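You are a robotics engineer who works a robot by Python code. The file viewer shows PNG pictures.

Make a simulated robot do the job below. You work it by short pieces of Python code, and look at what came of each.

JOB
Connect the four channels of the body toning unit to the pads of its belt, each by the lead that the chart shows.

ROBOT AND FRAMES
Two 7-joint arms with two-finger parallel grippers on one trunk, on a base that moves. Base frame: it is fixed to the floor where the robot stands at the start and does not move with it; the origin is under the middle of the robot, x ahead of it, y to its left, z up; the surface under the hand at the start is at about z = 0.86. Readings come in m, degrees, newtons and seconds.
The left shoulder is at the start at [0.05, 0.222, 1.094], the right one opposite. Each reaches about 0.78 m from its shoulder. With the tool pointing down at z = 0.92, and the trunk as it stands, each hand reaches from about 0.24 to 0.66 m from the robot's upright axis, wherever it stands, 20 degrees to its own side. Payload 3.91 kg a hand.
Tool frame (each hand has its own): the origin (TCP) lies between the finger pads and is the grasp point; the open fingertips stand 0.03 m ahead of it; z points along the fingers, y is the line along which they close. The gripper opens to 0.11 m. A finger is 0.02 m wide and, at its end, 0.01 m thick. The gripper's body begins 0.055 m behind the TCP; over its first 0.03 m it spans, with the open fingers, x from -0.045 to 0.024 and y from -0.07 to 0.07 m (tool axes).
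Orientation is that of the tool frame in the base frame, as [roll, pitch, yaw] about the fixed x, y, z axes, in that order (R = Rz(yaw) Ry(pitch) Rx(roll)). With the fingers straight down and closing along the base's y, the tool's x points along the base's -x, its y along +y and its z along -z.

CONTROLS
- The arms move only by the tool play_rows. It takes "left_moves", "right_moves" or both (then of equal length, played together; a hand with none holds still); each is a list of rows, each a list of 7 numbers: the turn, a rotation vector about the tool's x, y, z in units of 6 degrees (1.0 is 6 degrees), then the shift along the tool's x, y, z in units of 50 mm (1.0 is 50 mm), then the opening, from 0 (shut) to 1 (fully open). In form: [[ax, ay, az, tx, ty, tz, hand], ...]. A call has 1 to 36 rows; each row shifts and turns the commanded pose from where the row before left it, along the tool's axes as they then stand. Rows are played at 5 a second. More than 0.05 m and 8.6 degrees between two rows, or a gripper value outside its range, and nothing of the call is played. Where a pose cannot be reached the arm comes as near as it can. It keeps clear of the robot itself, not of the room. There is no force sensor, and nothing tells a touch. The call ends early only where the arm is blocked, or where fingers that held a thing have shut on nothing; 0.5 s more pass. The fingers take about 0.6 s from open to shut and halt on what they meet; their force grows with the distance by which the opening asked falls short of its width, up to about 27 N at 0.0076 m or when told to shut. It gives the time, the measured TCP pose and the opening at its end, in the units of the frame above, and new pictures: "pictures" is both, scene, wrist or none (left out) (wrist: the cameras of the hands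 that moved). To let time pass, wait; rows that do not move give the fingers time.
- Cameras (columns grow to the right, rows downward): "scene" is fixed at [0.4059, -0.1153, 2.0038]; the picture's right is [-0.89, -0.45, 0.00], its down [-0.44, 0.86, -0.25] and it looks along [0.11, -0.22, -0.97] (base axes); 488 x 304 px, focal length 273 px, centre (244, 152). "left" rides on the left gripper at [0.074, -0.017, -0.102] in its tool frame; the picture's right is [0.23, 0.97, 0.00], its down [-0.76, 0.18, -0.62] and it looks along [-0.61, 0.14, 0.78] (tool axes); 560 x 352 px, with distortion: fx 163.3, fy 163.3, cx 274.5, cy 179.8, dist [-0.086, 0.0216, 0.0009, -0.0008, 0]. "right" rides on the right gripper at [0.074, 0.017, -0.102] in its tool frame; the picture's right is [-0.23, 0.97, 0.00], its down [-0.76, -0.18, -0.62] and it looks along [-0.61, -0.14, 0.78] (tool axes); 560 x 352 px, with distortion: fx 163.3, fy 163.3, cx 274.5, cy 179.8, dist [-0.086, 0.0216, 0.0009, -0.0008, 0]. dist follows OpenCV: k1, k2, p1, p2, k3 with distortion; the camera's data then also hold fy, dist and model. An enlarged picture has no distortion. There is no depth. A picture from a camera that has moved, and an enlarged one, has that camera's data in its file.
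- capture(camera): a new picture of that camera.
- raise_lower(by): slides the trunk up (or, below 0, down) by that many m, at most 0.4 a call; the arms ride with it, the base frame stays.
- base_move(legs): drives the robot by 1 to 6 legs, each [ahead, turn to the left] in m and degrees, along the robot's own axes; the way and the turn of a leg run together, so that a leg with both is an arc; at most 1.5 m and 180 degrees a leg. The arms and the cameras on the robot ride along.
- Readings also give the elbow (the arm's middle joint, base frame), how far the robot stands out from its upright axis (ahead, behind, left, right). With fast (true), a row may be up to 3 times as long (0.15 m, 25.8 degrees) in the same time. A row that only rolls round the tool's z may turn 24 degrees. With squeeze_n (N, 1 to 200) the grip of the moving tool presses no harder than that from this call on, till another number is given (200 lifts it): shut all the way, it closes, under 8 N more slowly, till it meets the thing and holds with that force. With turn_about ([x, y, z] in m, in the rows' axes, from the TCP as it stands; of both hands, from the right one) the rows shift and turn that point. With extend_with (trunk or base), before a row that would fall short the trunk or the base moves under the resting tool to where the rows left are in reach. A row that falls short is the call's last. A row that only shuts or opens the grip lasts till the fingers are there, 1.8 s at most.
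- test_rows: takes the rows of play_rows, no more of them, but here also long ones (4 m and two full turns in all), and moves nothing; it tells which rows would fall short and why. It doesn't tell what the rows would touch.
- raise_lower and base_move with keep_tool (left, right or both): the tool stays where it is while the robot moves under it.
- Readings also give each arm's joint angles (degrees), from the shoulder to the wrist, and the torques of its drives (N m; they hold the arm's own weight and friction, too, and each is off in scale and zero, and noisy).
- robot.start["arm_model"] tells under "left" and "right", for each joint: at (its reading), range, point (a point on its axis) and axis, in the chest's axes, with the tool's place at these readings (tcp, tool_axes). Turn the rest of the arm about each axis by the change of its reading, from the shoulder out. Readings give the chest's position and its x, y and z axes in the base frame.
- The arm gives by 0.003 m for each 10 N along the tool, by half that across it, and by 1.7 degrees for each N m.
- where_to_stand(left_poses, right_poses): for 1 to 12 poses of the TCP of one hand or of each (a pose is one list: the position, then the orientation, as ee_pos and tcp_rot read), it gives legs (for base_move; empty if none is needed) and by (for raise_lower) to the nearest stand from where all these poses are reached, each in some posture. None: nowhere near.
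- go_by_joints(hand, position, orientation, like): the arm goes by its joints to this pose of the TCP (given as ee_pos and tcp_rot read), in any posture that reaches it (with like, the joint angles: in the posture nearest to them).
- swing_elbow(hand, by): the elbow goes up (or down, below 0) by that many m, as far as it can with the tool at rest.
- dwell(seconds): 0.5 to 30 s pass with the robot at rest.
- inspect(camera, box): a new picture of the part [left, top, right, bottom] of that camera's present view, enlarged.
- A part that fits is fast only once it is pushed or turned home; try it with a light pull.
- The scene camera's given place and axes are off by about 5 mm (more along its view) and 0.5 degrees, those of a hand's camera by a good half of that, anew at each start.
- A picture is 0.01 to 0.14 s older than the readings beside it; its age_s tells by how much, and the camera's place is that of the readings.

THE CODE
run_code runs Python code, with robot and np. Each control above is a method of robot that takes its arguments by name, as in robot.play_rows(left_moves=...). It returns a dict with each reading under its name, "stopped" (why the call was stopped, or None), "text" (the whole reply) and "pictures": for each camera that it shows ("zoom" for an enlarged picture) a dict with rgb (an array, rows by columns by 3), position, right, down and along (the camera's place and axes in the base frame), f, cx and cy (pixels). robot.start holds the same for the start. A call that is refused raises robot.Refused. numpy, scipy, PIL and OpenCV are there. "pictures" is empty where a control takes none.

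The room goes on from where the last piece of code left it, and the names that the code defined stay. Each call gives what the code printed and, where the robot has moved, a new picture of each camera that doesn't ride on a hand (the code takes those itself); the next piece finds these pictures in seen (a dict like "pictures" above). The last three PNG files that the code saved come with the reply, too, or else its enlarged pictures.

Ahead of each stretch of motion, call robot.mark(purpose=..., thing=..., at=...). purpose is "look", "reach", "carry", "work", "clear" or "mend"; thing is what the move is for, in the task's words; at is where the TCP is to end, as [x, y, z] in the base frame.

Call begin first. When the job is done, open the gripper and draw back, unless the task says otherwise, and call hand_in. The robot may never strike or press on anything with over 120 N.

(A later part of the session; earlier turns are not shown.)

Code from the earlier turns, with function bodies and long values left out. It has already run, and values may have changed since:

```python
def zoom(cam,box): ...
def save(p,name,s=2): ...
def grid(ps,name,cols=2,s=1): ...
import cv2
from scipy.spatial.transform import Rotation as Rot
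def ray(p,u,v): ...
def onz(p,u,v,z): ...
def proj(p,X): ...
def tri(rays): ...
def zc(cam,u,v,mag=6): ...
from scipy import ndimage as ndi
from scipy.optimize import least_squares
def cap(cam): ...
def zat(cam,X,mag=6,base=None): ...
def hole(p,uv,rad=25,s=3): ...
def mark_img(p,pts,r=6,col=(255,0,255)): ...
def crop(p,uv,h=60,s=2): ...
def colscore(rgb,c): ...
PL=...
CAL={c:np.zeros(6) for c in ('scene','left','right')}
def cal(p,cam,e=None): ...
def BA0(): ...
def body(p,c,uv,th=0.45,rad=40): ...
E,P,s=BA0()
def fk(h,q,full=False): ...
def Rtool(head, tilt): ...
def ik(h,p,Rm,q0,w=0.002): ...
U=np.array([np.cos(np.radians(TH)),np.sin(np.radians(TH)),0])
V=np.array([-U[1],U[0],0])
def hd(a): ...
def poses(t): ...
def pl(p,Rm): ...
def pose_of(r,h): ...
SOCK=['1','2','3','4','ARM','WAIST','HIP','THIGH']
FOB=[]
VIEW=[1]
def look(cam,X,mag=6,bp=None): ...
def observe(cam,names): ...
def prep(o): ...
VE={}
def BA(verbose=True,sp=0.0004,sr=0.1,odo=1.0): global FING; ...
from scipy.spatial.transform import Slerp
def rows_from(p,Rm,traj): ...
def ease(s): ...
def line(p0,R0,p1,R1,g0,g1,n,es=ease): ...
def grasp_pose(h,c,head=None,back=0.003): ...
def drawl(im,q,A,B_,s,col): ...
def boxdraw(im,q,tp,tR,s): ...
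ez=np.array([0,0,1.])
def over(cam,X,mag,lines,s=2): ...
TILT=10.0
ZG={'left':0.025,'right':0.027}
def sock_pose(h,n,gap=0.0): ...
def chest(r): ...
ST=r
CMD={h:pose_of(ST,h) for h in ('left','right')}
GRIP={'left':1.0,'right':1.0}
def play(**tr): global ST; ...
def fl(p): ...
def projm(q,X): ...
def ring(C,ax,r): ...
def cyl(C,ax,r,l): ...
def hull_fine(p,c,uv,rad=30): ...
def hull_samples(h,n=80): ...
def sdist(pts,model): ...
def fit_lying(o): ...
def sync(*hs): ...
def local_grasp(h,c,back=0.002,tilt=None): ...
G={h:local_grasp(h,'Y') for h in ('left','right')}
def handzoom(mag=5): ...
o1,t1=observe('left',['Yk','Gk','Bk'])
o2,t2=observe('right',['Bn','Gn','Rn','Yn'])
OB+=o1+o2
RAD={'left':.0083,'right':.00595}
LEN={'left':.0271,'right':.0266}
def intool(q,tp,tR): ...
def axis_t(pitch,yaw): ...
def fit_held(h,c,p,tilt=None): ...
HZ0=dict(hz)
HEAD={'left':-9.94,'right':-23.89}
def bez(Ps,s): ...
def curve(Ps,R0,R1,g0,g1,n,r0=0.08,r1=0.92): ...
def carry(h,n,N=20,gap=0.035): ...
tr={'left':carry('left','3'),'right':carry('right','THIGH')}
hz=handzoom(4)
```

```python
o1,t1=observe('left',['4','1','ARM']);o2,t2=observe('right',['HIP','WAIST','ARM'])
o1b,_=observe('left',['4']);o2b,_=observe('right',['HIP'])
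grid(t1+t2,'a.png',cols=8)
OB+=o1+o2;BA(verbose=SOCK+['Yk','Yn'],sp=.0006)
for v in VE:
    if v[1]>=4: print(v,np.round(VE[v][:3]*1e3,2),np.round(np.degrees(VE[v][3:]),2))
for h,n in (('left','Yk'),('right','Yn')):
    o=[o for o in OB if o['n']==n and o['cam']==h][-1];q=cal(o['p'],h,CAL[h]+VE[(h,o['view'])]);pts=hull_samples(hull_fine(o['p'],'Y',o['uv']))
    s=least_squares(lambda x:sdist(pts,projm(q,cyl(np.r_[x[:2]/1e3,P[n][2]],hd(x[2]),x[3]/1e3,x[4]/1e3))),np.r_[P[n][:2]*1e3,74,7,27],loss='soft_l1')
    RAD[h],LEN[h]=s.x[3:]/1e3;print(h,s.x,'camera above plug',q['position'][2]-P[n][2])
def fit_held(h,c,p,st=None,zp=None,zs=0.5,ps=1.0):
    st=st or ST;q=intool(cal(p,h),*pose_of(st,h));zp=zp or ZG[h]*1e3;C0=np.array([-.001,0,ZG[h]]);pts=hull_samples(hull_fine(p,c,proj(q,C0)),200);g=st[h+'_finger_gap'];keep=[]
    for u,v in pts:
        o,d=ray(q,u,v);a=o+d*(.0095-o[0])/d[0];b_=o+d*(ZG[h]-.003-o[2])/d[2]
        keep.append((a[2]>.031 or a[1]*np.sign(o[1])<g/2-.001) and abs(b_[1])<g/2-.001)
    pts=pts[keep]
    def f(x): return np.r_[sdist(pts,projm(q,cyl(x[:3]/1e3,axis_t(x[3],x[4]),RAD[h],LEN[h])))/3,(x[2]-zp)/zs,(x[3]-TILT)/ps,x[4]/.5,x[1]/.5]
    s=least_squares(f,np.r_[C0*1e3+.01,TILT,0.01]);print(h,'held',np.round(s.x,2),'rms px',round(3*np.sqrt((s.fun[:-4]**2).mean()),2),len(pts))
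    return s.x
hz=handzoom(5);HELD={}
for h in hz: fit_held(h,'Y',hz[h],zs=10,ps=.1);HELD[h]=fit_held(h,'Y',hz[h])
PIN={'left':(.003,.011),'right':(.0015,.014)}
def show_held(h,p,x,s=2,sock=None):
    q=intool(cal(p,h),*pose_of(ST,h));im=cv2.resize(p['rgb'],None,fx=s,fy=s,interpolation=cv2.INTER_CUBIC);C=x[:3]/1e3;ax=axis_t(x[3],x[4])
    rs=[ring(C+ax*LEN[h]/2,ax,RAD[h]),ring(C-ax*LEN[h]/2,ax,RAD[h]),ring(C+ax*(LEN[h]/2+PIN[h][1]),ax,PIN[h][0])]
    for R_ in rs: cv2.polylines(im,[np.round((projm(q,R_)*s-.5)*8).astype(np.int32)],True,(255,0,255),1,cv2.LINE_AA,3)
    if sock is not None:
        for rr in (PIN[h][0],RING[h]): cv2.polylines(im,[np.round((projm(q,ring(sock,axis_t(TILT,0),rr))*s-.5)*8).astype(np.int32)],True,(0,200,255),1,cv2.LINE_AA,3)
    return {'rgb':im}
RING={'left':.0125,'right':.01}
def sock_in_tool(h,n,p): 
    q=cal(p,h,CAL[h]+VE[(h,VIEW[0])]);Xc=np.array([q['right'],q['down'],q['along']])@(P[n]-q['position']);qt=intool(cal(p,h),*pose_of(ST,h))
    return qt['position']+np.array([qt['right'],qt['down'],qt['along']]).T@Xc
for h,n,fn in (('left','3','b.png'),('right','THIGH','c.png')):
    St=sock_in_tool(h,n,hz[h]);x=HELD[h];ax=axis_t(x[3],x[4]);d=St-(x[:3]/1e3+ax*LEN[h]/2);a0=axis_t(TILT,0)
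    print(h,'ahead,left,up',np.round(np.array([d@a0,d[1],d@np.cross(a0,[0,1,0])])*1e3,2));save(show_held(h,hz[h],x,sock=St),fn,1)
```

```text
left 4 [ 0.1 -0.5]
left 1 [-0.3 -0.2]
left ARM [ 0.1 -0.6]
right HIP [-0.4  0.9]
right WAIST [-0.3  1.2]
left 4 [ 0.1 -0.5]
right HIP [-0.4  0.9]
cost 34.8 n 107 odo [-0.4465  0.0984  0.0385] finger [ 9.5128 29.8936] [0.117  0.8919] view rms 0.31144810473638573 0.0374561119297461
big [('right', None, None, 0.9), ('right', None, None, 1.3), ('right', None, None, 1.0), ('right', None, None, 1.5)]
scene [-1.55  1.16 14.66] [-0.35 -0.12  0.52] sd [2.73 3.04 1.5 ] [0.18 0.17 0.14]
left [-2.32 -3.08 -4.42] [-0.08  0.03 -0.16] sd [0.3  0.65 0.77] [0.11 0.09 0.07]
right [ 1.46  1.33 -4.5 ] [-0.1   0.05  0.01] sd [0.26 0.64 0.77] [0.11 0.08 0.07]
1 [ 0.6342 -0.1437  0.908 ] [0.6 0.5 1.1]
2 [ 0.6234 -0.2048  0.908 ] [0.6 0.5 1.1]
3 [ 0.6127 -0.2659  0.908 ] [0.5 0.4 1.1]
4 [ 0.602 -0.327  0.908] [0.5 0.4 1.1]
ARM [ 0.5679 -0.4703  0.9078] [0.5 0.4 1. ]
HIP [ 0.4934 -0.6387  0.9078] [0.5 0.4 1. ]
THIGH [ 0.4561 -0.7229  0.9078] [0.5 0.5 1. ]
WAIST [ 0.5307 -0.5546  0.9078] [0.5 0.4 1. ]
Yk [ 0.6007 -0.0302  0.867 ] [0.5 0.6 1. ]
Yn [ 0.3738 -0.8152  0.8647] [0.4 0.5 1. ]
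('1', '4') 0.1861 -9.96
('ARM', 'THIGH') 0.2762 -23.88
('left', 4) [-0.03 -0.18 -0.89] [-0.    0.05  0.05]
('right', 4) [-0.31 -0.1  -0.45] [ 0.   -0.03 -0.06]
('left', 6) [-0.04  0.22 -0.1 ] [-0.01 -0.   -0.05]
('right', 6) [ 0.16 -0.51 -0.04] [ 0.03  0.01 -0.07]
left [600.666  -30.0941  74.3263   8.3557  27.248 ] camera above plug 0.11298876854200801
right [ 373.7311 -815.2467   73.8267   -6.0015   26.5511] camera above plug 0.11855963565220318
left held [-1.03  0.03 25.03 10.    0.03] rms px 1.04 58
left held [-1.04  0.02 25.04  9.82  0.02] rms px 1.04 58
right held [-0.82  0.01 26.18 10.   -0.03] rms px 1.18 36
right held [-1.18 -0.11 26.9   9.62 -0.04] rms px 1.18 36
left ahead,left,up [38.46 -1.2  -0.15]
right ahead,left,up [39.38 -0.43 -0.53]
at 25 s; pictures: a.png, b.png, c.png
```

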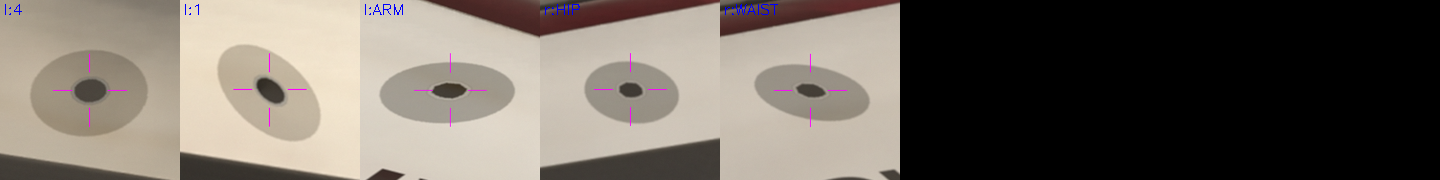

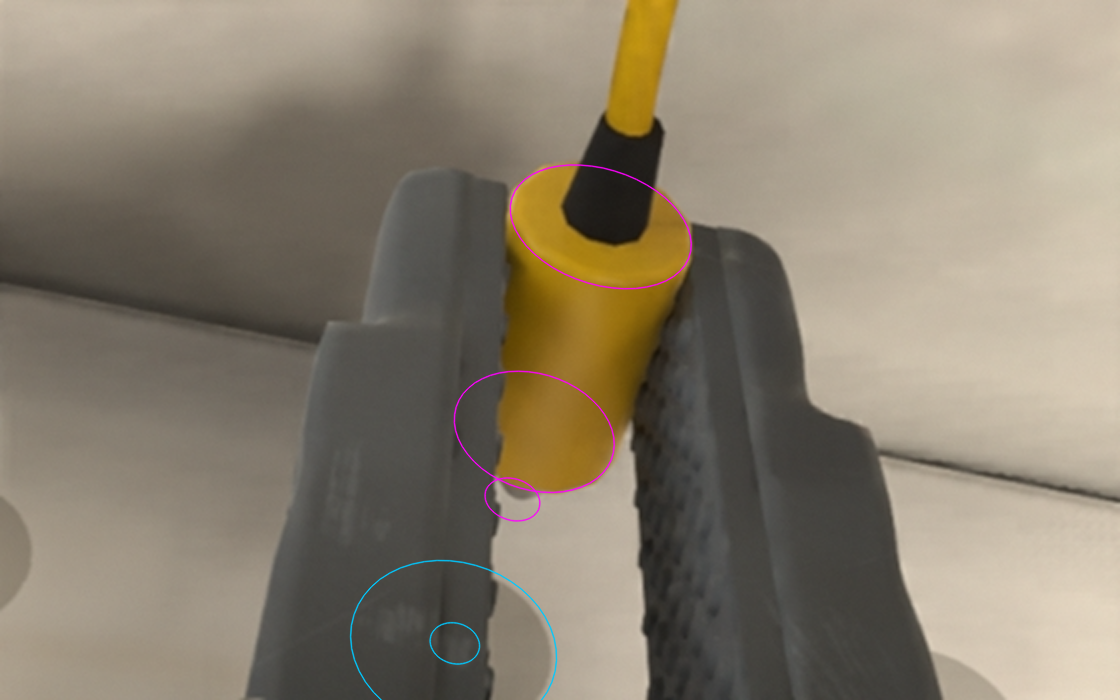

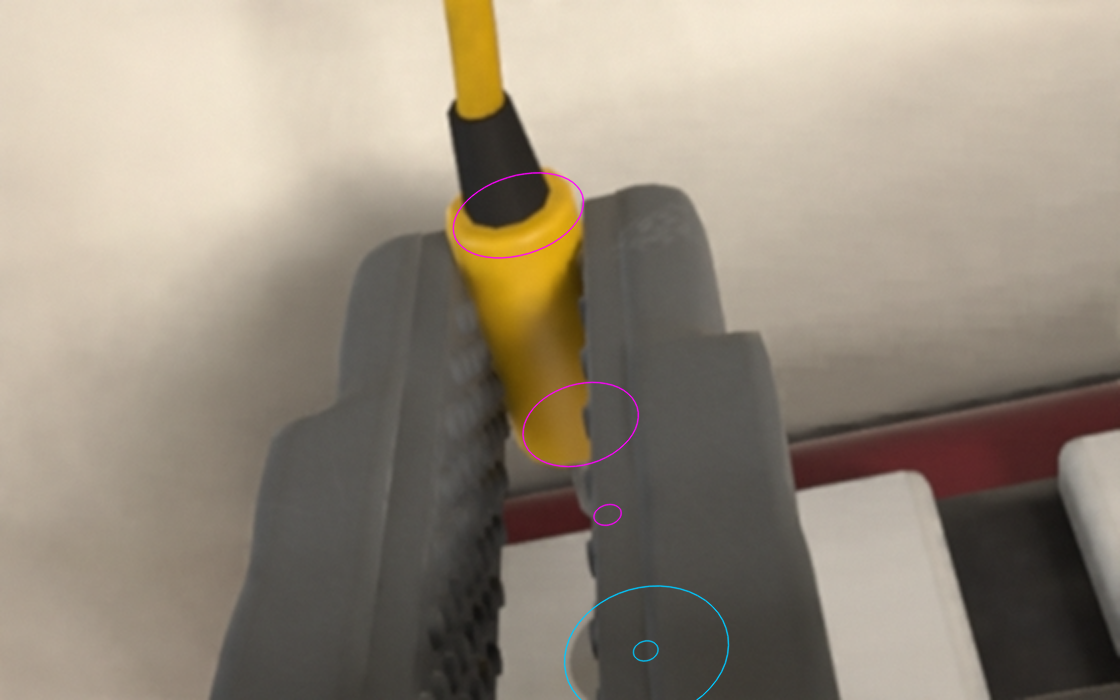

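```python
RAD['right']=abs(RAD['right'])
def fit_held(h,c,p,st=None,zp=None,zs=0.5,ps=1.0,pr=True):
    st=st or ST;q=intool(cal(p,h),*pose_of(st,h));zp=zp or ZG[h]*1e3+.3;C0=np.array([-.001,0,ZG[h]]);pts=hull_samples(hull_fine(p,c,proj(q,C0)),200);g=st[h+'_finger_gap'];keep=[]
    for u,v in pts:
        o,d=ray(q,u,v);a=o+d*(.0095-o[0])/d[0];b_=o+d*(ZG[h]-.003-o[2])/d[2]
        keep.append((a[2]>.031 or a[1]*np.sign(o[1])<g/2-.0012) and (abs(b_[1])<g/2-.001 or b_[0]>.0095))
    pts=pts[keep]
    def f(x): return np.r_[sdist(pts,projm(q,cyl(x[:3]/1e3,axis_t(x[3],x[4]),RAD[h],LEN[h])))/3,(x[2]-zp)/zs,(x[3]-TILT)/ps,x[4]/1.,x[1]/1.]
    s=least_squares(f,np.r_[C0*1e3+.01,TILT,0.01])
    if pr: print(h,'held',np.round(s.x,2),'rms px',round(3*np.sqrt((s.fun[:-4]**2).mean()),2),len(pts))
    return s.x
for h in hz: fit_held(h,'Y',HZ0[h],st=None) if False else None;fit_held(h,'Y',hz[h],zs=10,ps=.1);HELD[h]=fit_held(h,'Y',hz[h],zs=.3)
tiles=[]
for cam,n,view in (('left','Bk',4),('left','Gk',3),('right','Gn',4),('right','Yn',4)):
    o=[o for o in OB if o['n']==n and o['cam']==cam and o['view']==view][0];q=cal(o['p'],cam,CAL[cam]+VE[(cam,view)]);ax=hd(o['head'])*(1 if cam=='left' else -1);s_=1.4
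    im=cv2.resize(o['p']['rgb'],None,fx=s_,fy=s_,interpolation=cv2.INTER_CUBIC)
    for dd in (-1,1): cv2.polylines(im,[np.round((projm(q,ring(P[n]+ax*dd*LEN[cam]/2,ax,RAD[cam]))*s_-.5)*8).astype(np.int32)],True,(255,0,255),1,cv2.LINE_AA,3)
    for dd in (.005,.01,.015): cv2.circle(im,tuple(int(x) for x in proj(q,P[n]+ax*(LEN[cam]/2+dd))*s_),1,(255,0,0),-1)
    tiles.append({'rgb':im})
grid(tiles,'a.png')
grid([HZ0['left'],hz['left'],HZ0['right'],hz['right']],'b.png',s=1.3)
for h in hz: print([(p['cx'],p['cy'],p['f']) for p in (HZ0[h],hz[h])])
```

```text
left held [-0.88  0.04 24.77 10.   -0.29] rms px 1.03 79
left held [-1.13  0.15 25.24  9.71 -0.24] rms px 1.04 79
right held [-0.64 -0.54 26.06 10.    0.35] rms px 1.38 62
right held [-1.23 -0.76 27.24  9.46  0.23] rms px 1.4 62
[(270.0, 244.0, 798.4), (273.5, 249.8, 798.4)]
[(288.1, 276.5, 797.0), (275.1, 277.9, 795.5)]
at 25 s; pictures: a.png, b.png
```

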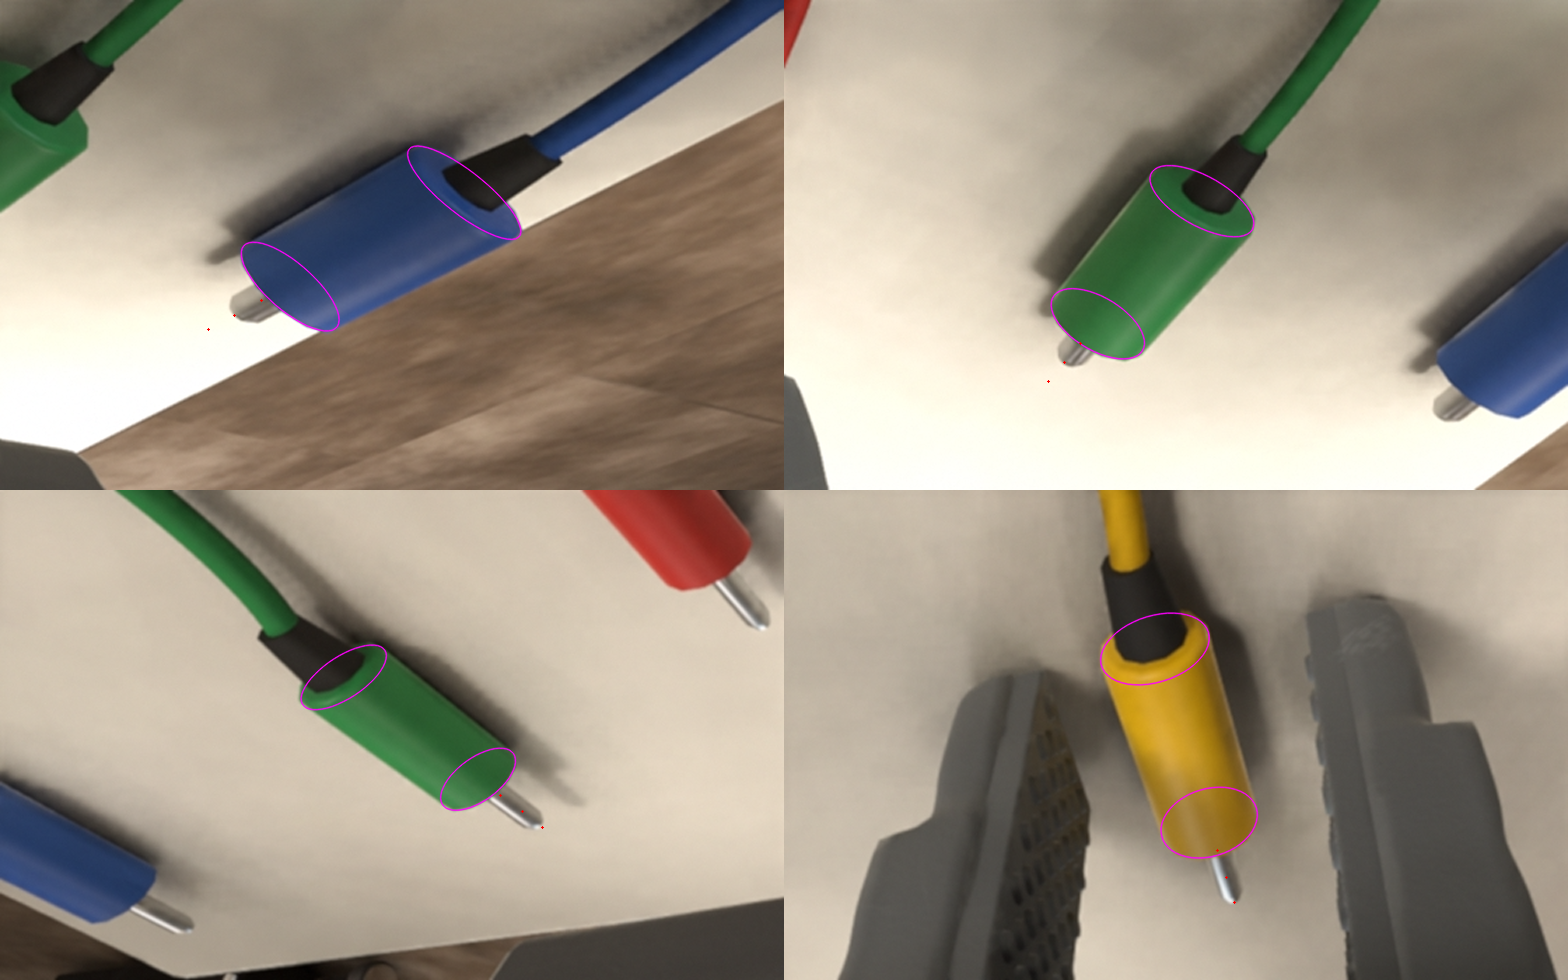

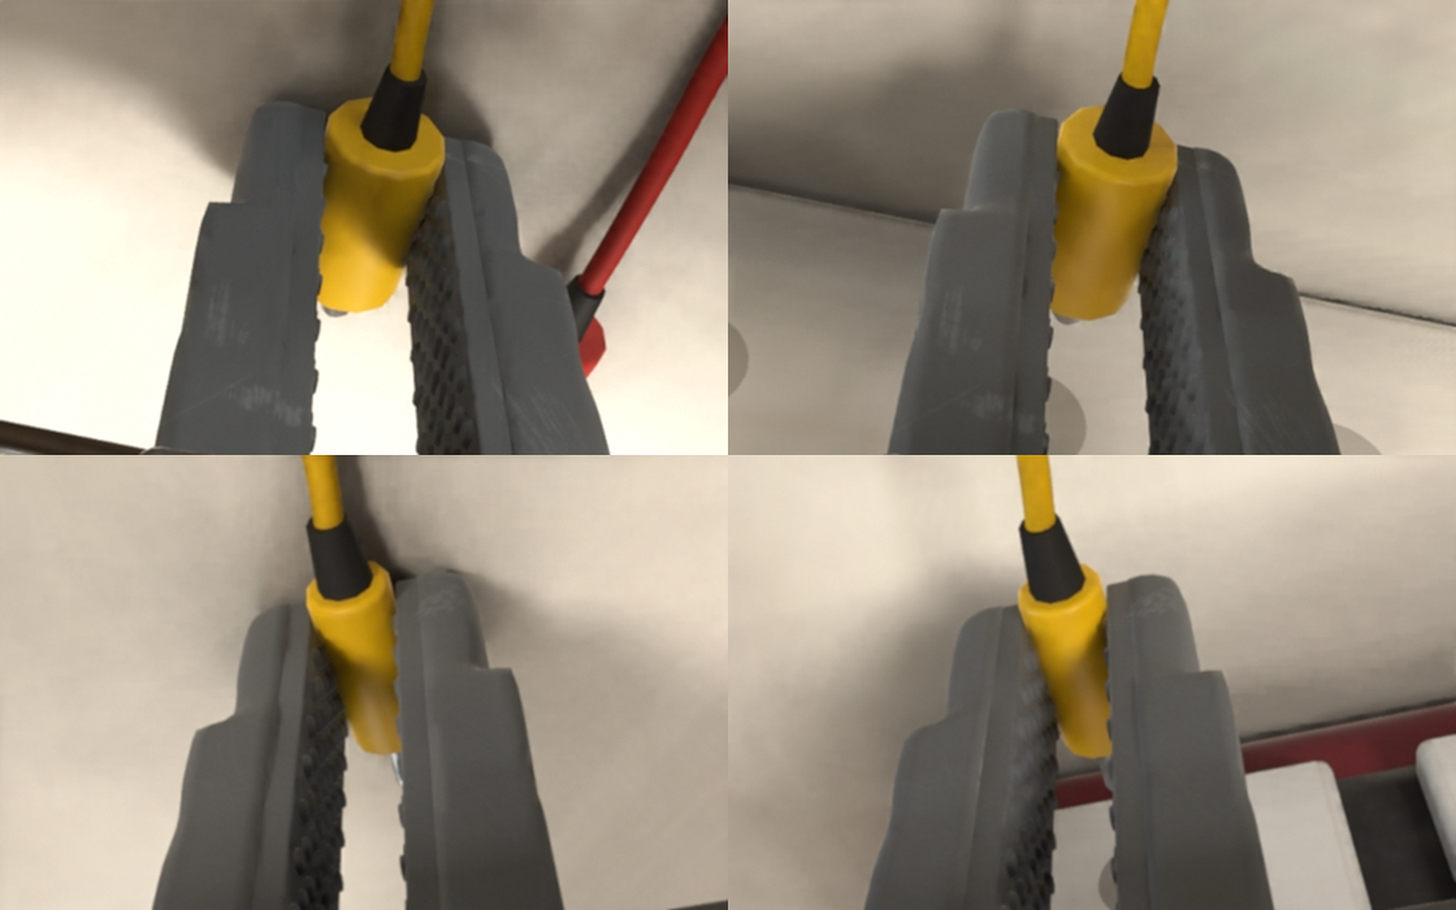

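```python
PIN={'left':(.00275,.0104),'right':(.00175,.0147)};RING={'left':.0118,'right':.0093}
def locate(h,obs,sp=.002,sr=.12):
    def f(w):
        r=[]
        for o in obs: r+=list((proj(cal(o['p'],h,CAL[h]+w),P[o['n']])-o['uv'])/1.0)
        return np.r_[r,w[:3]/sp,w[3:]/np.radians(sr)]
    s=least_squares(f,np.zeros(6),x_scale=.001);VE[(h,VIEW[0])]=s.x;print(h,'view',np.round(s.x[:3]*1e3,2),np.round(np.degrees(s.x[3:]),2),'res px',np.round(s.fun[:-6],1))
def measure(h,c,n,nbs,zp=None):
    o,t=observe(h,nbs);locate(h,o)
    tp,tR=pose_of(ST,h);p=look(h,tp+tR@[-0.008,0,.026],5);x=fit_held(h,c,p,zs=.3,zp=zp);HELD[h]=x
    St=sock_in_tool(h,n,p);ax=axis_t(x[3],x[4]);d=tR@(St-(x[:3]/1e3+ax*(LEN[h]/2+PIN[h][1])))
    e=np.array([d@hd(HEAD[h])+PIN[h][1],d@hd(HEAD[h]+90),d[2]]);aw=tR@ax
    print(h,n,'face ahead of body, socket left, up (mm)',np.round(e*1e3,2),'plug heading err, pitch',np.round([np.degrees(np.arctan2(aw[1],aw[0]))-HEAD[h],np.degrees(np.arcsin(aw[2]))],2))
    return e,show_held(h,p,x,1.3,St),t,o
def shift(h,a=0,l=0,u=0): return hd(HEAD[h])*a+hd(HEAD[h]+90)*l+ez*u
def rel(h,d,n,g=None,es=ease):
    p,Rm=CMD[h];return line(p,Rm,p+d,Rm,GRIP[h],GRIP[h] if g is None else g,n,es)
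eL=measure('left','Y','3',['4','1','ARM'])[0];eR=measure('right','Y','THIGH',['HIP','WAIST'])[0]
tr={'left':rel('left',shift('left',eL[0]-.0134,eL[1],eL[2]),5),'right':rel('right',shift('right',eR[0]-.0177,eR[1],eR[2]),5)}
robot.mark(purpose='carry',thing='yellow lead to channel 3 and THIGH pad',at=fl(tr['left'][-1][0]))
r=play(**tr)
mL=measure('left','Y','3',['4','1','ARM']);mR=measure('right','Y','THIGH',['HIP','WAIST'])
grid([mL[1],mR[1]],'a.png');grid(mL[2]+mR[2],'b.png',cols=8)
```

```text
left 4 [ 0.  -0.3]
left 1 [-0.  -0.2]
left ARM [ 0.2 -0.5]
left view [-0.01  0.28 -0.08] [ 0.01 -0.   -0.05] res px [ 0.  -0.2  0.   0.  -0.   0.2]
left held [-1.12  0.16 25.23  9.71 -0.25] rms px 1.06 78
left 3 face ahead of body, socket left, up (mm) [38.34 -1.13 -0.07] plug heading err, pitch [0.   0.19]
right HIP [-0.3  0.7]
right WAIST [-0.2  1. ]
right view [ 0.24 -0.68  0.  ] [-0.   -0.   -0.06] res px [ 0.1  0.5 -0.1 -0.5]
right held [-1.22 -0.74 27.25  9.55  0.31] rms px 1.4 62
right THIGH face ahead of body, socket left, up (mm) [39.28 -0.09 -0.27] plug heading err, pitch [0.13 0.45]
left t 26.3 [ 0.5808 -0.2599  0.9338] err mm [0.3 1.4 1.1] deg [-0.14  0.1  -0.24] gap 0.0155 q [101.6, 17.3, -106.8, 61.1, -81.4, 77.4, -131.1] tq [15.72, 0.38, 4.9, -1.17, -0.21, -0.19, -0.05]
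right t 26.3 [ 0.4241 -0.708   0.9352] err mm [1.1 0.2 1. ] deg [-0.16  0.1   0.21] gap 0.0103 q [92.3, 48.7, -88.4, 69.6, 85.7, -84.8, 29.1] tq [13.52, 0.49, 5.64, -0.03, -0.21, 0.25, -0.05]
left 4 [-0.1  0.3]
left 1 [-0.6 -0.1]
left ARM [0.5 0.9]
left view [ 0.34 -0.3  -0.61] [-0.01 -0.01  0.11] res px [-0.   0.4 -0.   0.1  0.1 -0.4]
left held [-1.22 -0.87 25.38 10.41 -0.21] rms px 1.03 90
left 3 face ahead of body, socket left, up (mm) [13.96  0.22 -1.  ] plug heading err, pitch [ 0.05 -0.51]
right HIP [1.2 0.8]
right WAIST [2.  0.7]
right view [-0.38 -0.94  1.19] [ 0.   -0.02 -0.02] res px [ 0.1  0.  -0.1 -0.1]
right held [ 0.13  0.35 27.29  9.86  0.42] rms px 1.44 71
right THIGH face ahead of body, socket left, up (mm) [17.3  -0.82  1.03] plug heading err, pitch [0.25 0.05]
at 26 s; pictures: scene, a.png, b.png
```

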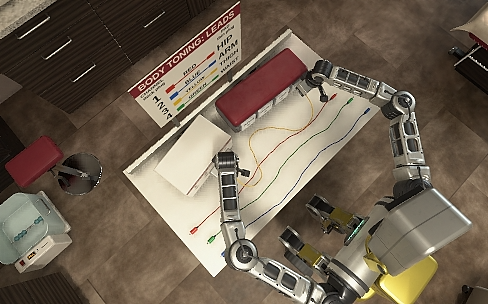

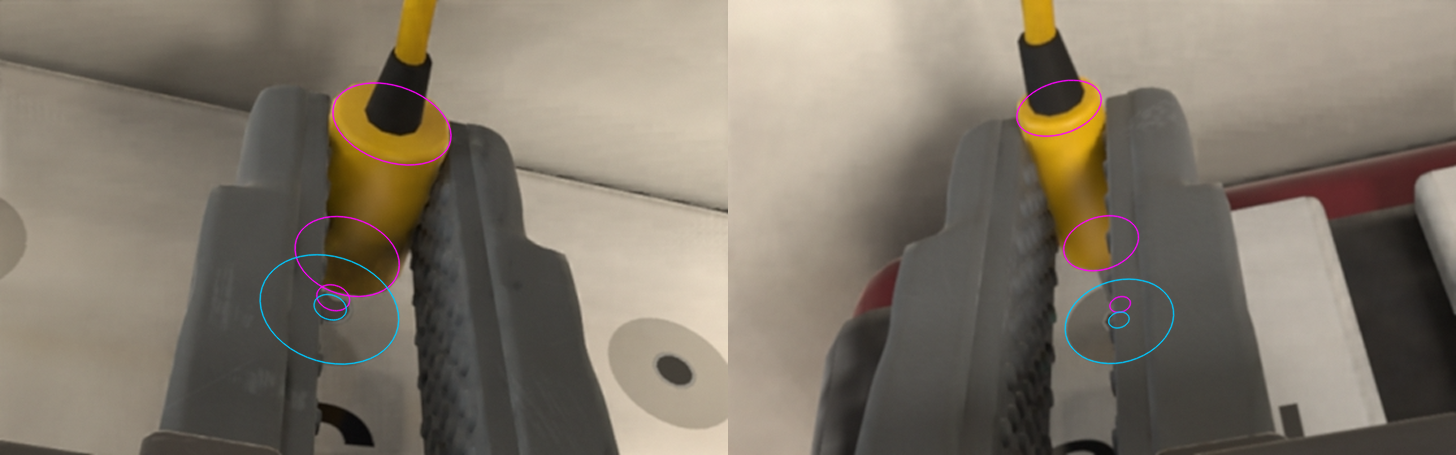

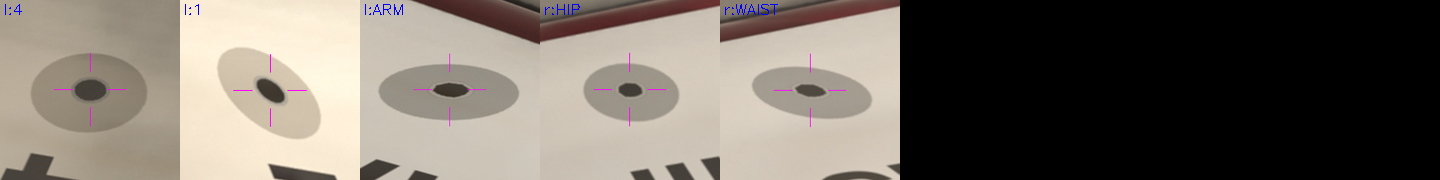

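```python
def nomcam(p,h):
    s=1 if h=='left' else -1;q=dict(p);q['position']=np.array([.074,-.0173*s,-.102]);q['right']=np.array([.2278*s,.9737,0]);q['down']=np.array([-.7608,.178*s,-.6241]);q['along']=np.array([-.6077,.1422*s,.7813]);return q
for h in ('left','right'):
    for o in [o for o in FOB if o['cam']==h][::4]+[dict(p=cap(h),pose=pose_of(ST,h))]:
        q=intool(o['p'],*o['pose']);print(h,q['position']*1e3,q['right'],q['along'])
for o in FOB:
    o['p']=nomcam(o['p'],o['cam']);o['pose']=(np.zeros(3),np.eye(3));o.pop('Rm',None)
def toolcam(p,h): return cal(nomcam(p,h),h)
OB+=mL[3]+mR[3];BA(verbose=SOCK+list(PL),sp=.0007)
def to_tool(h,X,p,view):
    q=cal(p,h,CAL[h]+VE[(h,view)]);Xc=np.array([q['right'],q['down'],q['along']])@(X-q['position']);qt=toolcam(p,h)
    return qt['position']+np.array([qt['right'],qt['down'],qt['along']]).T@Xc
def sock_in_tool(h,n,p): return to_tool(h,P[n],p,VIEW[0])
for h,n in (('left','Yk'),('right','Yn')):
    o=[o for o in OB if o['n']==n and o['cam']==h][-1];print(h,'view4 plug in tool',to_tool(h,P[n],o['p'],o['view'])*1e3)
    q=cal(o['p'],h,CAL[h]+VE[(h,o['view'])]);pts=hull_samples(hull_fine(o['p'],'Y',o['uv']))
    s=least_squares(lambda x:sdist(pts,projm(q,cyl(np.r_[x[:2]/1e3,P[n][2]],hd(x[2]),x[3]/1e3,x[4]/1e3))),np.r_[P[n][:2]*1e3,74,RAD[h]*1e3,27],loss='soft_l1')
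    RAD[h],LEN[h]=np.abs(s.x[3:])/1e3;print(s.x)
def fit_held(h,c,p,zp=None,zs=0.5,ps=0.5,pr=True):
    q=toolcam(p,h);zp=zp or ZG[h]*1e3;C0=np.array([-.001,0,ZG[h]]);pts=hull_samples(hull_fine(p,c,proj(q,C0)),200);g=ST[h+'_finger_gap'];keep=[]
    for u,v in pts:
        o,d=ray(q,u,v);a=o+d*(.0095-o[0])/d[0];b_=o+d*(ZG[h]-.003-o[2])/d[2]
        keep.append((a[2]>.031 or a[1]*np.sign(o[1])<g/2-.0012) and (abs(b_[1])<g/2-.001 or b_[0]>.0095))
    pts=pts[keep]
    def f(x): return np.r_[sdist(pts,projm(q,cyl(x[:3]/1e3,axis_t(x[3],x[4]),RAD[h],LEN[h])))/3,(x[2]-zp)/zs,(x[3]-TILT)/ps,x[4]/1.,x[1]/1.]
    s=least_squares(f,np.r_[C0*1e3+.01,TILT,0.01])
    if pr: print(h,'held',np.round(s.x,2),'rms px',round(3*np.sqrt((s.fun[:-4]**2).mean()),2),len(pts))
    return s.x
for h in hz:
    for p in (HZ0[h],hz[h]): fit_held(h,'Y',p,zs=10,ps=.1)
mL=measure('left','Y','3',['4','1','ARM']);mR=measure('right','Y','THIGH',['HIP','WAIST'])
```

```text
left [  73.5304  -17.5509 -102.6695] [ 0.2269  0.9739 -0.0007] [-0.6079  0.1423  0.7811]
left [  74.0103  -17.6934 -103.3214] [ 0.2266  0.9739 -0.0009] [-0.606   0.1417  0.7826]
left [  74.3741  -18.184  -102.0379] [0.2293 0.9733 0.0008] [-0.6065  0.1422  0.7823]
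right [  74.7772   17.     -101.4696] [-0.2268  0.9739  0.0003] [-0.6092 -0.142   0.7802]
right [  73.2343   15.8928 -101.3987] [-0.2267  0.974  -0.0008] [-0.6068 -0.1406  0.7824]
right [  74.818    16.4514 -101.2146] [-0.227   0.974  -0.0018] [-0.6083 -0.1404  0.7811]
cost 28.2 n 112 odo [-0.3361 -0.3806  0.0572] finger [ 9.5199 29.9438] [0.1113 0.8901] view rms 0.38175295605234777 0.03866549003571634
big []
scene [-0.8   0.49 14.04] [-0.34 -0.15  0.55] sd [2.72 3.03 1.57] [0.18 0.17 0.14]
left [-2.64 -2.74 -4.89] [-0.09  0.02 -0.1 ] sd [0.29 0.65 0.78] [0.11 0.09 0.07]
right [ 0.61  1.5  -4.32] [-0.11  0.05  0.03] sd [0.26 0.65 0.77] [0.11 0.08 0.07]
1 [ 0.6344 -0.1441  0.9085] [0.6 0.5 1. ]
2 [ 0.6236 -0.2052  0.9085] [0.5 0.5 1. ]
3 [ 0.6128 -0.2663  0.9085] [0.5 0.4 1. ]
4 [ 0.602  -0.3274  0.9085] [0.5 0.4 1. ]
ARM [ 0.5679 -0.4707  0.9083] [0.5 0.4 1. ]
Bk [0.425  0.029  0.8675] [0.7 0.6 1. ]
Bn [ 0.1359 -0.7739  0.8652] [0.6 0.6 1. ]
Gk [0.4946 0.0096 0.8675] [0.6 0.6 1. ]
Gn [ 0.2207 -0.7856  0.8652] [0.5 0.5 1. ]
HIP [ 0.4931 -0.6391  0.9083] [0.5 0.4 1. ]
Rk [0.5725 0.0097 0.8675] [0.9 0.8 1. ]
Rn [ 0.2937 -0.7709  0.8652] [0.5 0.5 1. ]
THIGH [ 0.4557 -0.7233  0.9083] [0.5 0.4 1. ]
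WAIST [ 0.5305 -0.5549  0.9083] [0.5 0.4 1. ]
Yk [ 0.601  -0.0305  0.8675] [0.5 0.6 1. ]
Yn [ 0.3732 -0.8151  0.8652] [0.4 0.5 1. ]
('1', '4') 0.1862 -10.03
('ARM', 'THIGH') 0.2763 -23.95
left view4 plug in tool [-1.0487 -0.4614 24.3473]
[600.9807 -30.3934  74.2796   8.3593  27.2603]
right view4 plug in tool [-1.3113 -1.3164 27.0278]
[ 373.1504 -815.1322   73.832     5.9902   26.5085]
left held [-1.43 -0.32 24.21 10.    0.33] rms px 1.01 73
left held [-2.15 -0.22 25.08 10.   -0.13] rms px 1.0 74
right held [ 0.58  0.49 24.58 10.    0.81] rms px 1.75 65
right held [-0.05  0.27 25.15 10.    0.25] rms px 1.4 61
left 4 [-0.   0.3]
left 1 [-0.4 -0. ]
left ARM [0.4 0.8]
left view [ 0.23 -0.28 -0.46] [-0.01 -0.01  0.09] res px [-0.   0.3 -0.   0.   0.1 -0.3]
left held [-2.14 -0.23 25.04 10.03 -0.45] rms px 1.04 74
left 3 face ahead of body, socket left, up (mm) [13.65  0.26 -0.87] plug heading err, pitch [-0.19 -0.13]
right HIP [0.5 0.8]
right WAIST [1.1 0.7]
right view [-0.03 -0.82  0.76] [ 0.01 -0.01 -0.01] res px [ 0.1 -0.  -0.1 -0. ]
right held [-0.82 -0.03 26.95  9.88  0.21] rms px 1.51 63
right THIGH face ahead of body, socket left, up (mm) [16.97 -0.66  1.46] plug heading err, pitch [0.03 0.02]
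at 26 s; pictures: 216_zoom.png, 217_zoom.png, 219_zoom.png
```

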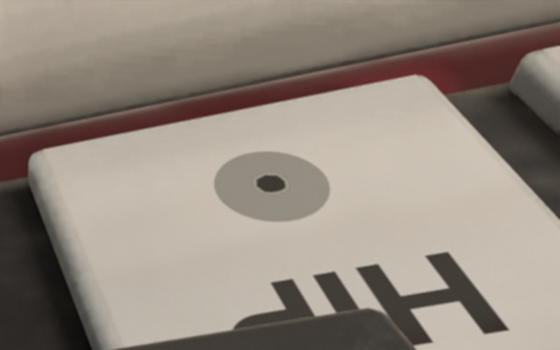

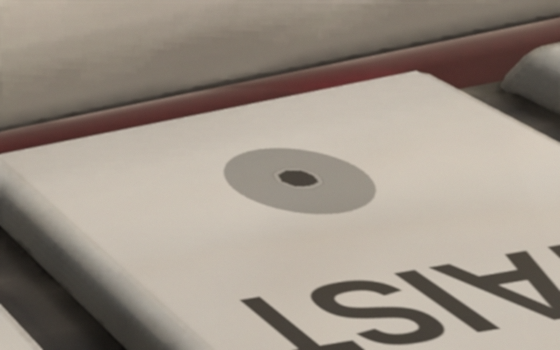

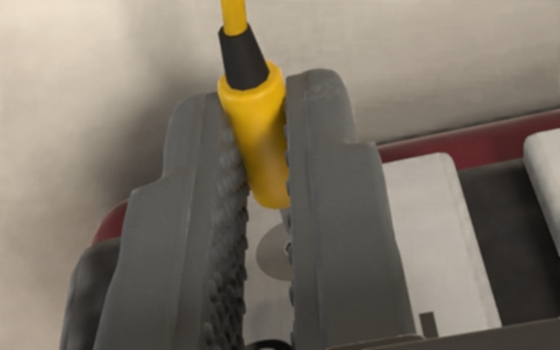

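```python
ZP={'left':24.7,'right':26.3}
def push(h,e,over=.0015,n=6):
    p,Rm=CMD[h];p1=p+shift(h,.001,e[1],e[2])
    return [(p1,Rm,0)]+line(p1,Rm,p+shift(h,e[0]+over,e[1],e[2]),Rm,0,0,n,lambda s:s)
tr=push('left',np.array([13.75,.25,-1.1])/1e3)
robot.mark(purpose='work',thing='yellow thick plug into channel 3',at=fl(tr[-1][0]))
r=play(left=tr)
mL=measure('left','Y','3',['4','1','ARM'],ZP['left'])
grid([mL[1],{'rgb':cv2.resize(handzoom(6)['left']['rgb'],None,fx=1.3,fy=1.3)}],'a.png');grid(mL[2],'b.png',cols=8)
```

```text
left t 28.1 [ 0.5942 -0.2624  0.934 ] err mm [-1.4  1.3  2.4] deg [-0.02  0.5  -0.14] gap 0.0155 q [100.2, 14.7, -106.2, 54.4, -80.7, 78.1, -135.3] tq [16.7, 1.37, 4.2, -3.05, -1.43, -1.57, -0.01]
left 4 [-0.1 -0.2]
left 1 [ 1.1 -0.1]
left ARM [-1.4 -0.6]
left view [-0.38  0.12  1.06] [-0.    0.01  0.  ] res px [-0.  -0.1 -0.   0.1  0.   0.1]
left held [-1.87  0.19 24.    8.93  1.99] rms px 2.73 68
left 3 face ahead of body, socket left, up (mm) [ 1.32 -1.   -1.52] plug heading err, pitch [2.13 0.57]
at 28 s; pictures: scene, a.png, b.png
```

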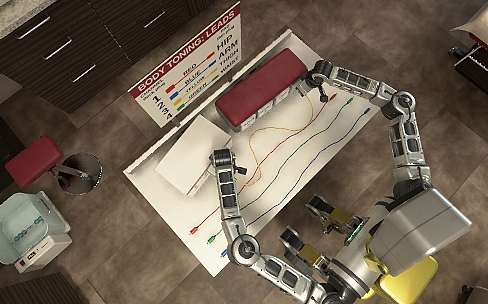

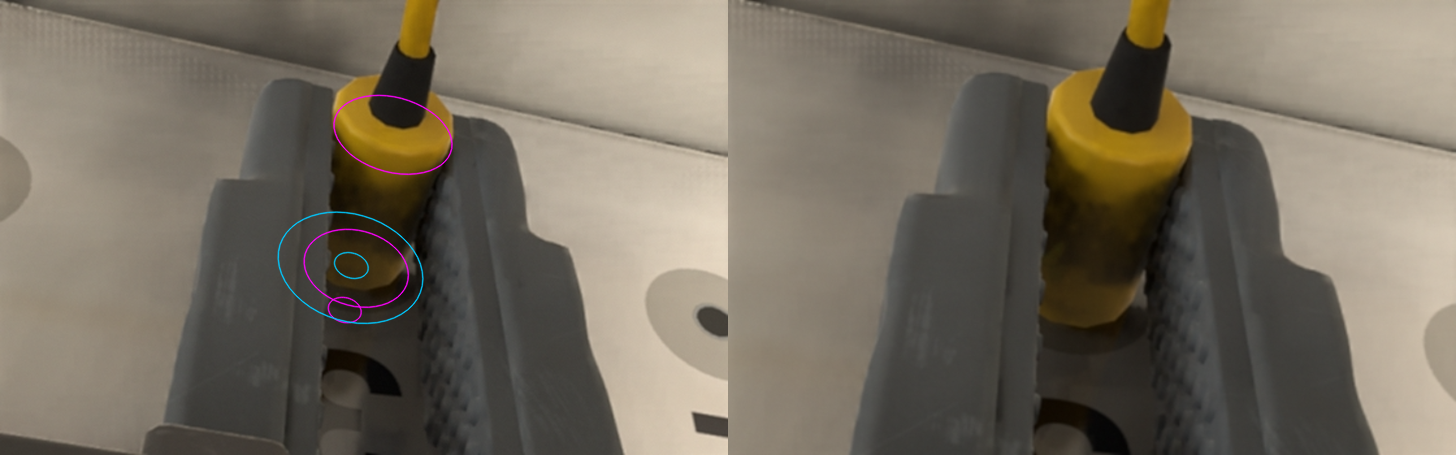

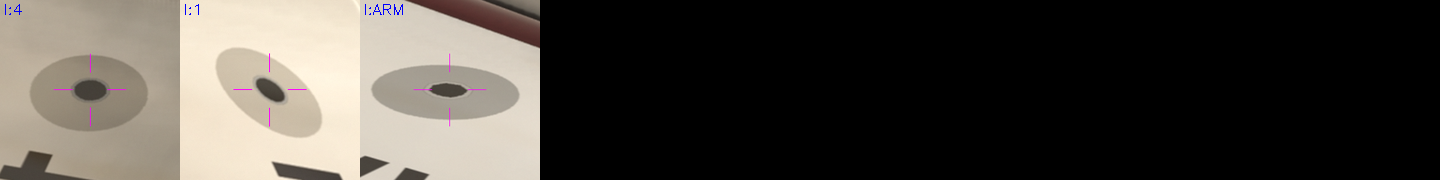

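```python
def force(h,t0,st=None):
    st=st or ST;q=np.array(st[h+'_joint angles'],float);J=[]
    def tip(q): p,Rm=fk(h,q);return p+Rm[:,2]*ZG[h]
    for k in range(7):
        d=np.zeros(7);d[k]=.01;J.append((tip(q+d)-tip(q-d))/np.radians(.02))
    w=1/np.array([.5,.5,.3,.3,.06,.06,.06]);F=np.linalg.lstsq(np.array(J)*w[:,None],(np.array(st[h+'_joint torques'])-t0)*w,rcond=None)[0]
    F=chest(st)[1]@F;return np.round([F@hd(HEAD[h]),F@hd(HEAD[h]+90),F[2]],1)
T0={'left':np.array([15.72,0.38,4.9,-1.17,-0.21,-0.19,-0.05]),'right':np.array([13.52,0.49,5.64,-0.03,-0.21,0.25,-0.05])}
print('force ahead,left,up',force('left',T0['left']))
REF={h:(hz[h],fit_held(h,'Y',hz[h],zp=ZP[h],zs=.3)) for h in hz}
def cone(h,p):
    # edges of the black strain relief, as normalised camera coordinates
    q=toolcam(p,h);x=REF[h][1];ax=axis_t(x[3],x[4]);uv=proj(q,x[:3]/1e3-ax*(LEN[h]/2+.005));return uv,q
def slip(h,c,p):
    p0=REF[h][0];x=REF[h][1];ax=axis_t(x[3],x[4]);C=x[:3]/1e3-ax*(LEN[h]/2)
    def warp(p,dx=0,dy=0):
        uv=proj(toolcam(p,h),C);k=p['f']/800;g=np.mgrid[-10:30,-25:26].astype(float);f_=p['rgb'].astype(float);sc=ndi.gaussian_filter(np.clip(colscore(p['rgb'],c),0,.8),1.2)
        return ndi.map_coordinates(sc,[uv[1]-.5+(g[0]+dy)*k,uv[0]-.5+(g[1]+dx)*k],order=1)
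    A=warp(p0);best=min((np.square(warp(p,0,dy)-A).sum(),dy) for dy in range(-30,31,3))[1]
    s=least_squares(lambda d:(warp(p,*d)-A).ravel(),[.3,best+.3],diff_step=None,x_scale=1.,jac='3-point')
    o,d=ray(toolcam(p0,h),*(proj(toolcam(p0,h),C)+s.x*p0['f']/800));nn=np.cross(ax,[0,1,0]);X=o+d*((C-o)@nn)/(d@nn)
    return np.array([(X-C)@ax,(X-C)[1]])
def seated(h,c,n,nbs):
    o,t=observe(h,nbs);locate(h,o);tp,tR=pose_of(ST,h);p=look(h,tp+tR@[-0.008,0,.026],5);x=REF[h][1].copy();ax=axis_t(x[3],x[4]);sl=slip(h,c,p);x[:3]+=ax*sl[0]*1e3
    St=sock_in_tool(h,n,p);d=tR@(St-(x[:3]/1e3+ax*LEN[h]/2));e=np.array([d@hd(HEAD[h]),d@hd(HEAD[h]+90),d[2]])
    print('==',h,n,'gap,left,up',np.round(e*1e3,2),'slip fwd,left',np.round(sl*1e3,2),'force',force(h,T0[h]))
    return e,show_held(h,p,x,1.3,St),t
mL=seated('left','Y','3',['4','1','ARM']);grid([mL[1],look('right',P['3'],6) or mL[1]],'a.png')
```

```text
force ahead,left,up [ 9.1 -0.4 -2. ]
left held [-1.98 -0.31 24.75 10.02 -0.23] rms px 1.0 74
right held [-0.57  0.04 26.24  9.84  0.02] rms px 1.43 61
left 4 [-0.1 -0.2]
left 1 [ 1.1 -0.1]
left ARM [-1.4 -0.6]
left view [-0.41  0.11  1.08] [-0.01  0.01  0.  ] res px [-0.  -0.1 -0.   0.1  0.   0.1]
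== left 3 gap,left,up [ 1.01  0.41 -0.43] slip fwd,left [0.05 0.04] force [ 9.1 -0.4 -2. ]
at 28 s; pictures: a.png
```

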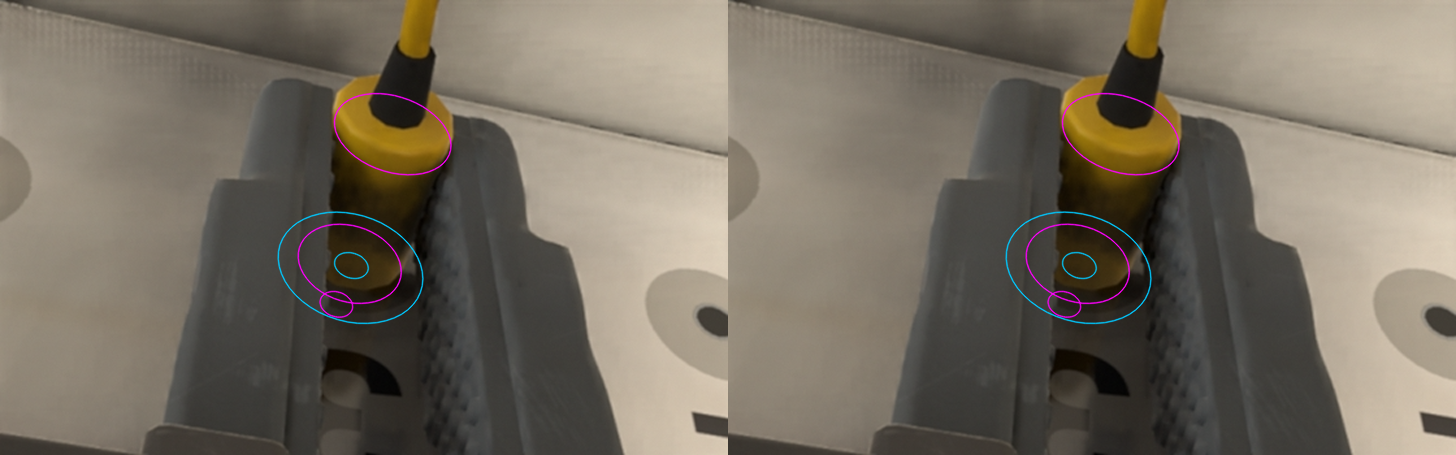

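```python
def bright(p,g=.6): q=dict(p);q['rgb']=(255*(p['rgb']/255.)**g).astype(np.uint8);return q
tp,tR=pose_of(ST,'left');p=look('left',tp+tR@[-0.006,0,.026],6);print(p['rgb'].shape,p['cx'],p['cy'],p['f'])
save(show_held('left',bright(p),REF['left'][1],2,sock_in_tool('left','3',p)),'a.png',1)
save(look('scene',P['3'],6),'b.png',2)
```

```text
(350, 560, 3) 272.7 245.8 964.4
at 28 s; pictures: a.png, b.png
```

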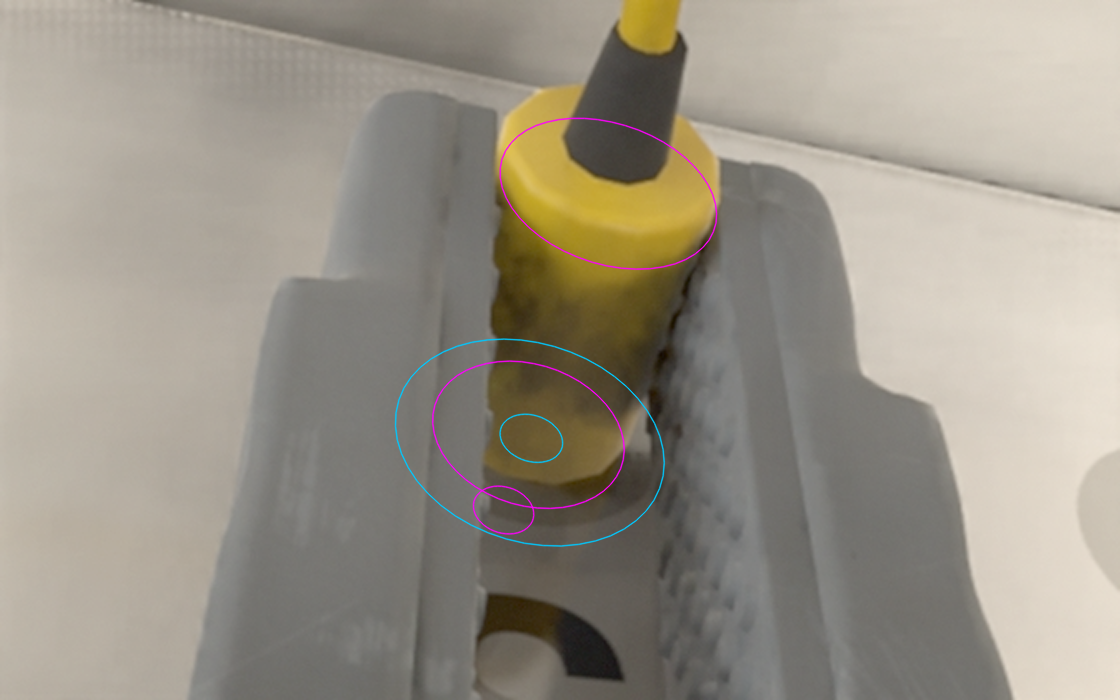

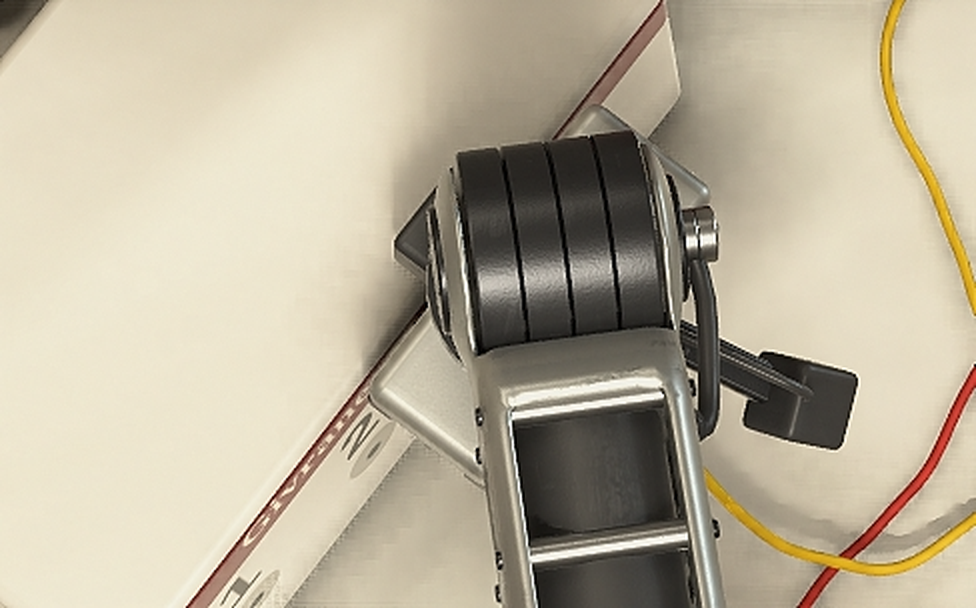

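```python
def show_held(h,p,x,s=2,sock=None):
    q=toolcam(p,h);im=cv2.resize(bright(p,.7)['rgb'],None,fx=s,fy=s,interpolation=cv2.INTER_CUBIC);C=x[:3]/1e3;ax=axis_t(x[3],x[4])
    rs=[ring(C+ax*LEN[h]/2,ax,RAD[h]),ring(C-ax*LEN[h]/2,ax,RAD[h]),ring(C+ax*(LEN[h]/2+PIN[h][1]),ax,PIN[h][0]/2)]
    for R_ in rs: cv2.polylines(im,[np.round((projm(q,R_)*s-.5)*8).astype(np.int32)],True,(255,0,255),1,cv2.LINE_AA,3)
    if sock is not None:
        for rr in (PIN[h][0],RING[h]): cv2.polylines(im,[np.round((projm(q,ring(sock,axis_t(TILT,0),rr))*s-.5)*8).astype(np.int32)],True,(0,200,255),1,cv2.LINE_AA,3)
    return {'rgb':im}
r=play(left=rel('left',shift('left',.0015,0,0),2))
mL=seated('left','Y','3',['4','1','ARM']);save(mL[1],'a.png',1)
```

```text
left t 28.7 [ 0.5942 -0.2636  0.9335] err mm [-2.9  0.4  1.9] deg [-0.12  0.5  -0.14] gap 0.0155 q [100.1, 14.4, -106.2, 53.8, -80.7, 78.2, -135.6] tq [15.17, 0.13, 4.19, -3.16, -1.32, -2.02, 0.03]
left 4 [0.5 0.1]
left 1 [-0.8  0.1]
left ARM [2.3 0.4]
left view [ 0.16  0.03 -1.25] [ 0.02 -0.04 -0.06] res px [ 0.2 -0.1 -0.1 -0.1 -0.1  0.1]
== left 3 gap,left,up [-0.14  0.52 -0.49] slip fwd,left [0.08 0.05] force [10.8 -2.2 -4.8]
at 29 s; pictures: scene, a.png
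```

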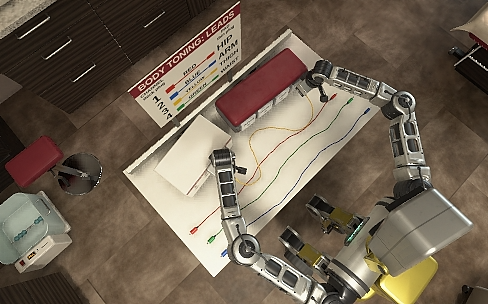

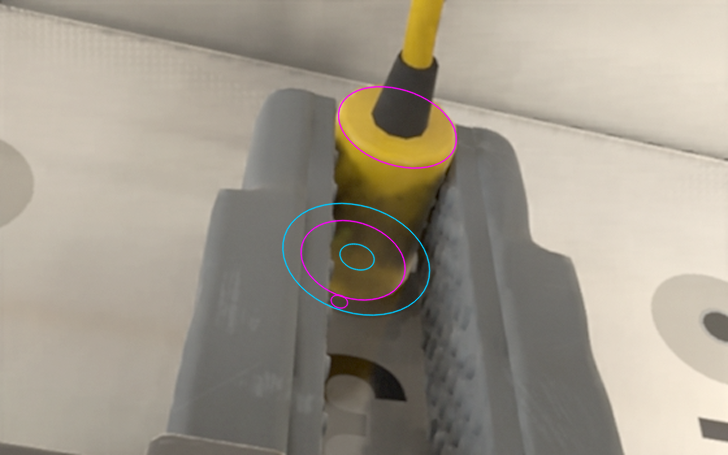

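```python
r=play(left=rel('left',shift('left',.0012,0,0),1))
mL=seated('left','Y','3',['4','1','ARM']);save(mL[1],'a.png',1)
```

```text
left t 29.0 [ 0.5942 -0.2636  0.9335] err mm [-4.1  0.6  1.9] deg [-0.11  0.6  -0.04] gap 0.0154 q [100.1, 14.3, -106.2, 53.6, -80.6, 78.3, -135.7] tq [16.65, 1.12, 4.5, -3.71, -1.59, -2.14, -0.07]
left 4 [0.4 0.1]
left 1 [-0.9  0.2]
left ARM [2.1 0.2]
left view [ 0.22  0.03 -1.21] [ 0.02 -0.03 -0.09] res px [ 0.2 -0.3 -0.  -0.  -0.1  0.3]
== left 3 gap,left,up [-0.05  0.47 -0.45] slip fwd,left [-0.01  0.05] force [11.7 -1.6 -2.5]
at 29 s; pictures: scene, a.png
```

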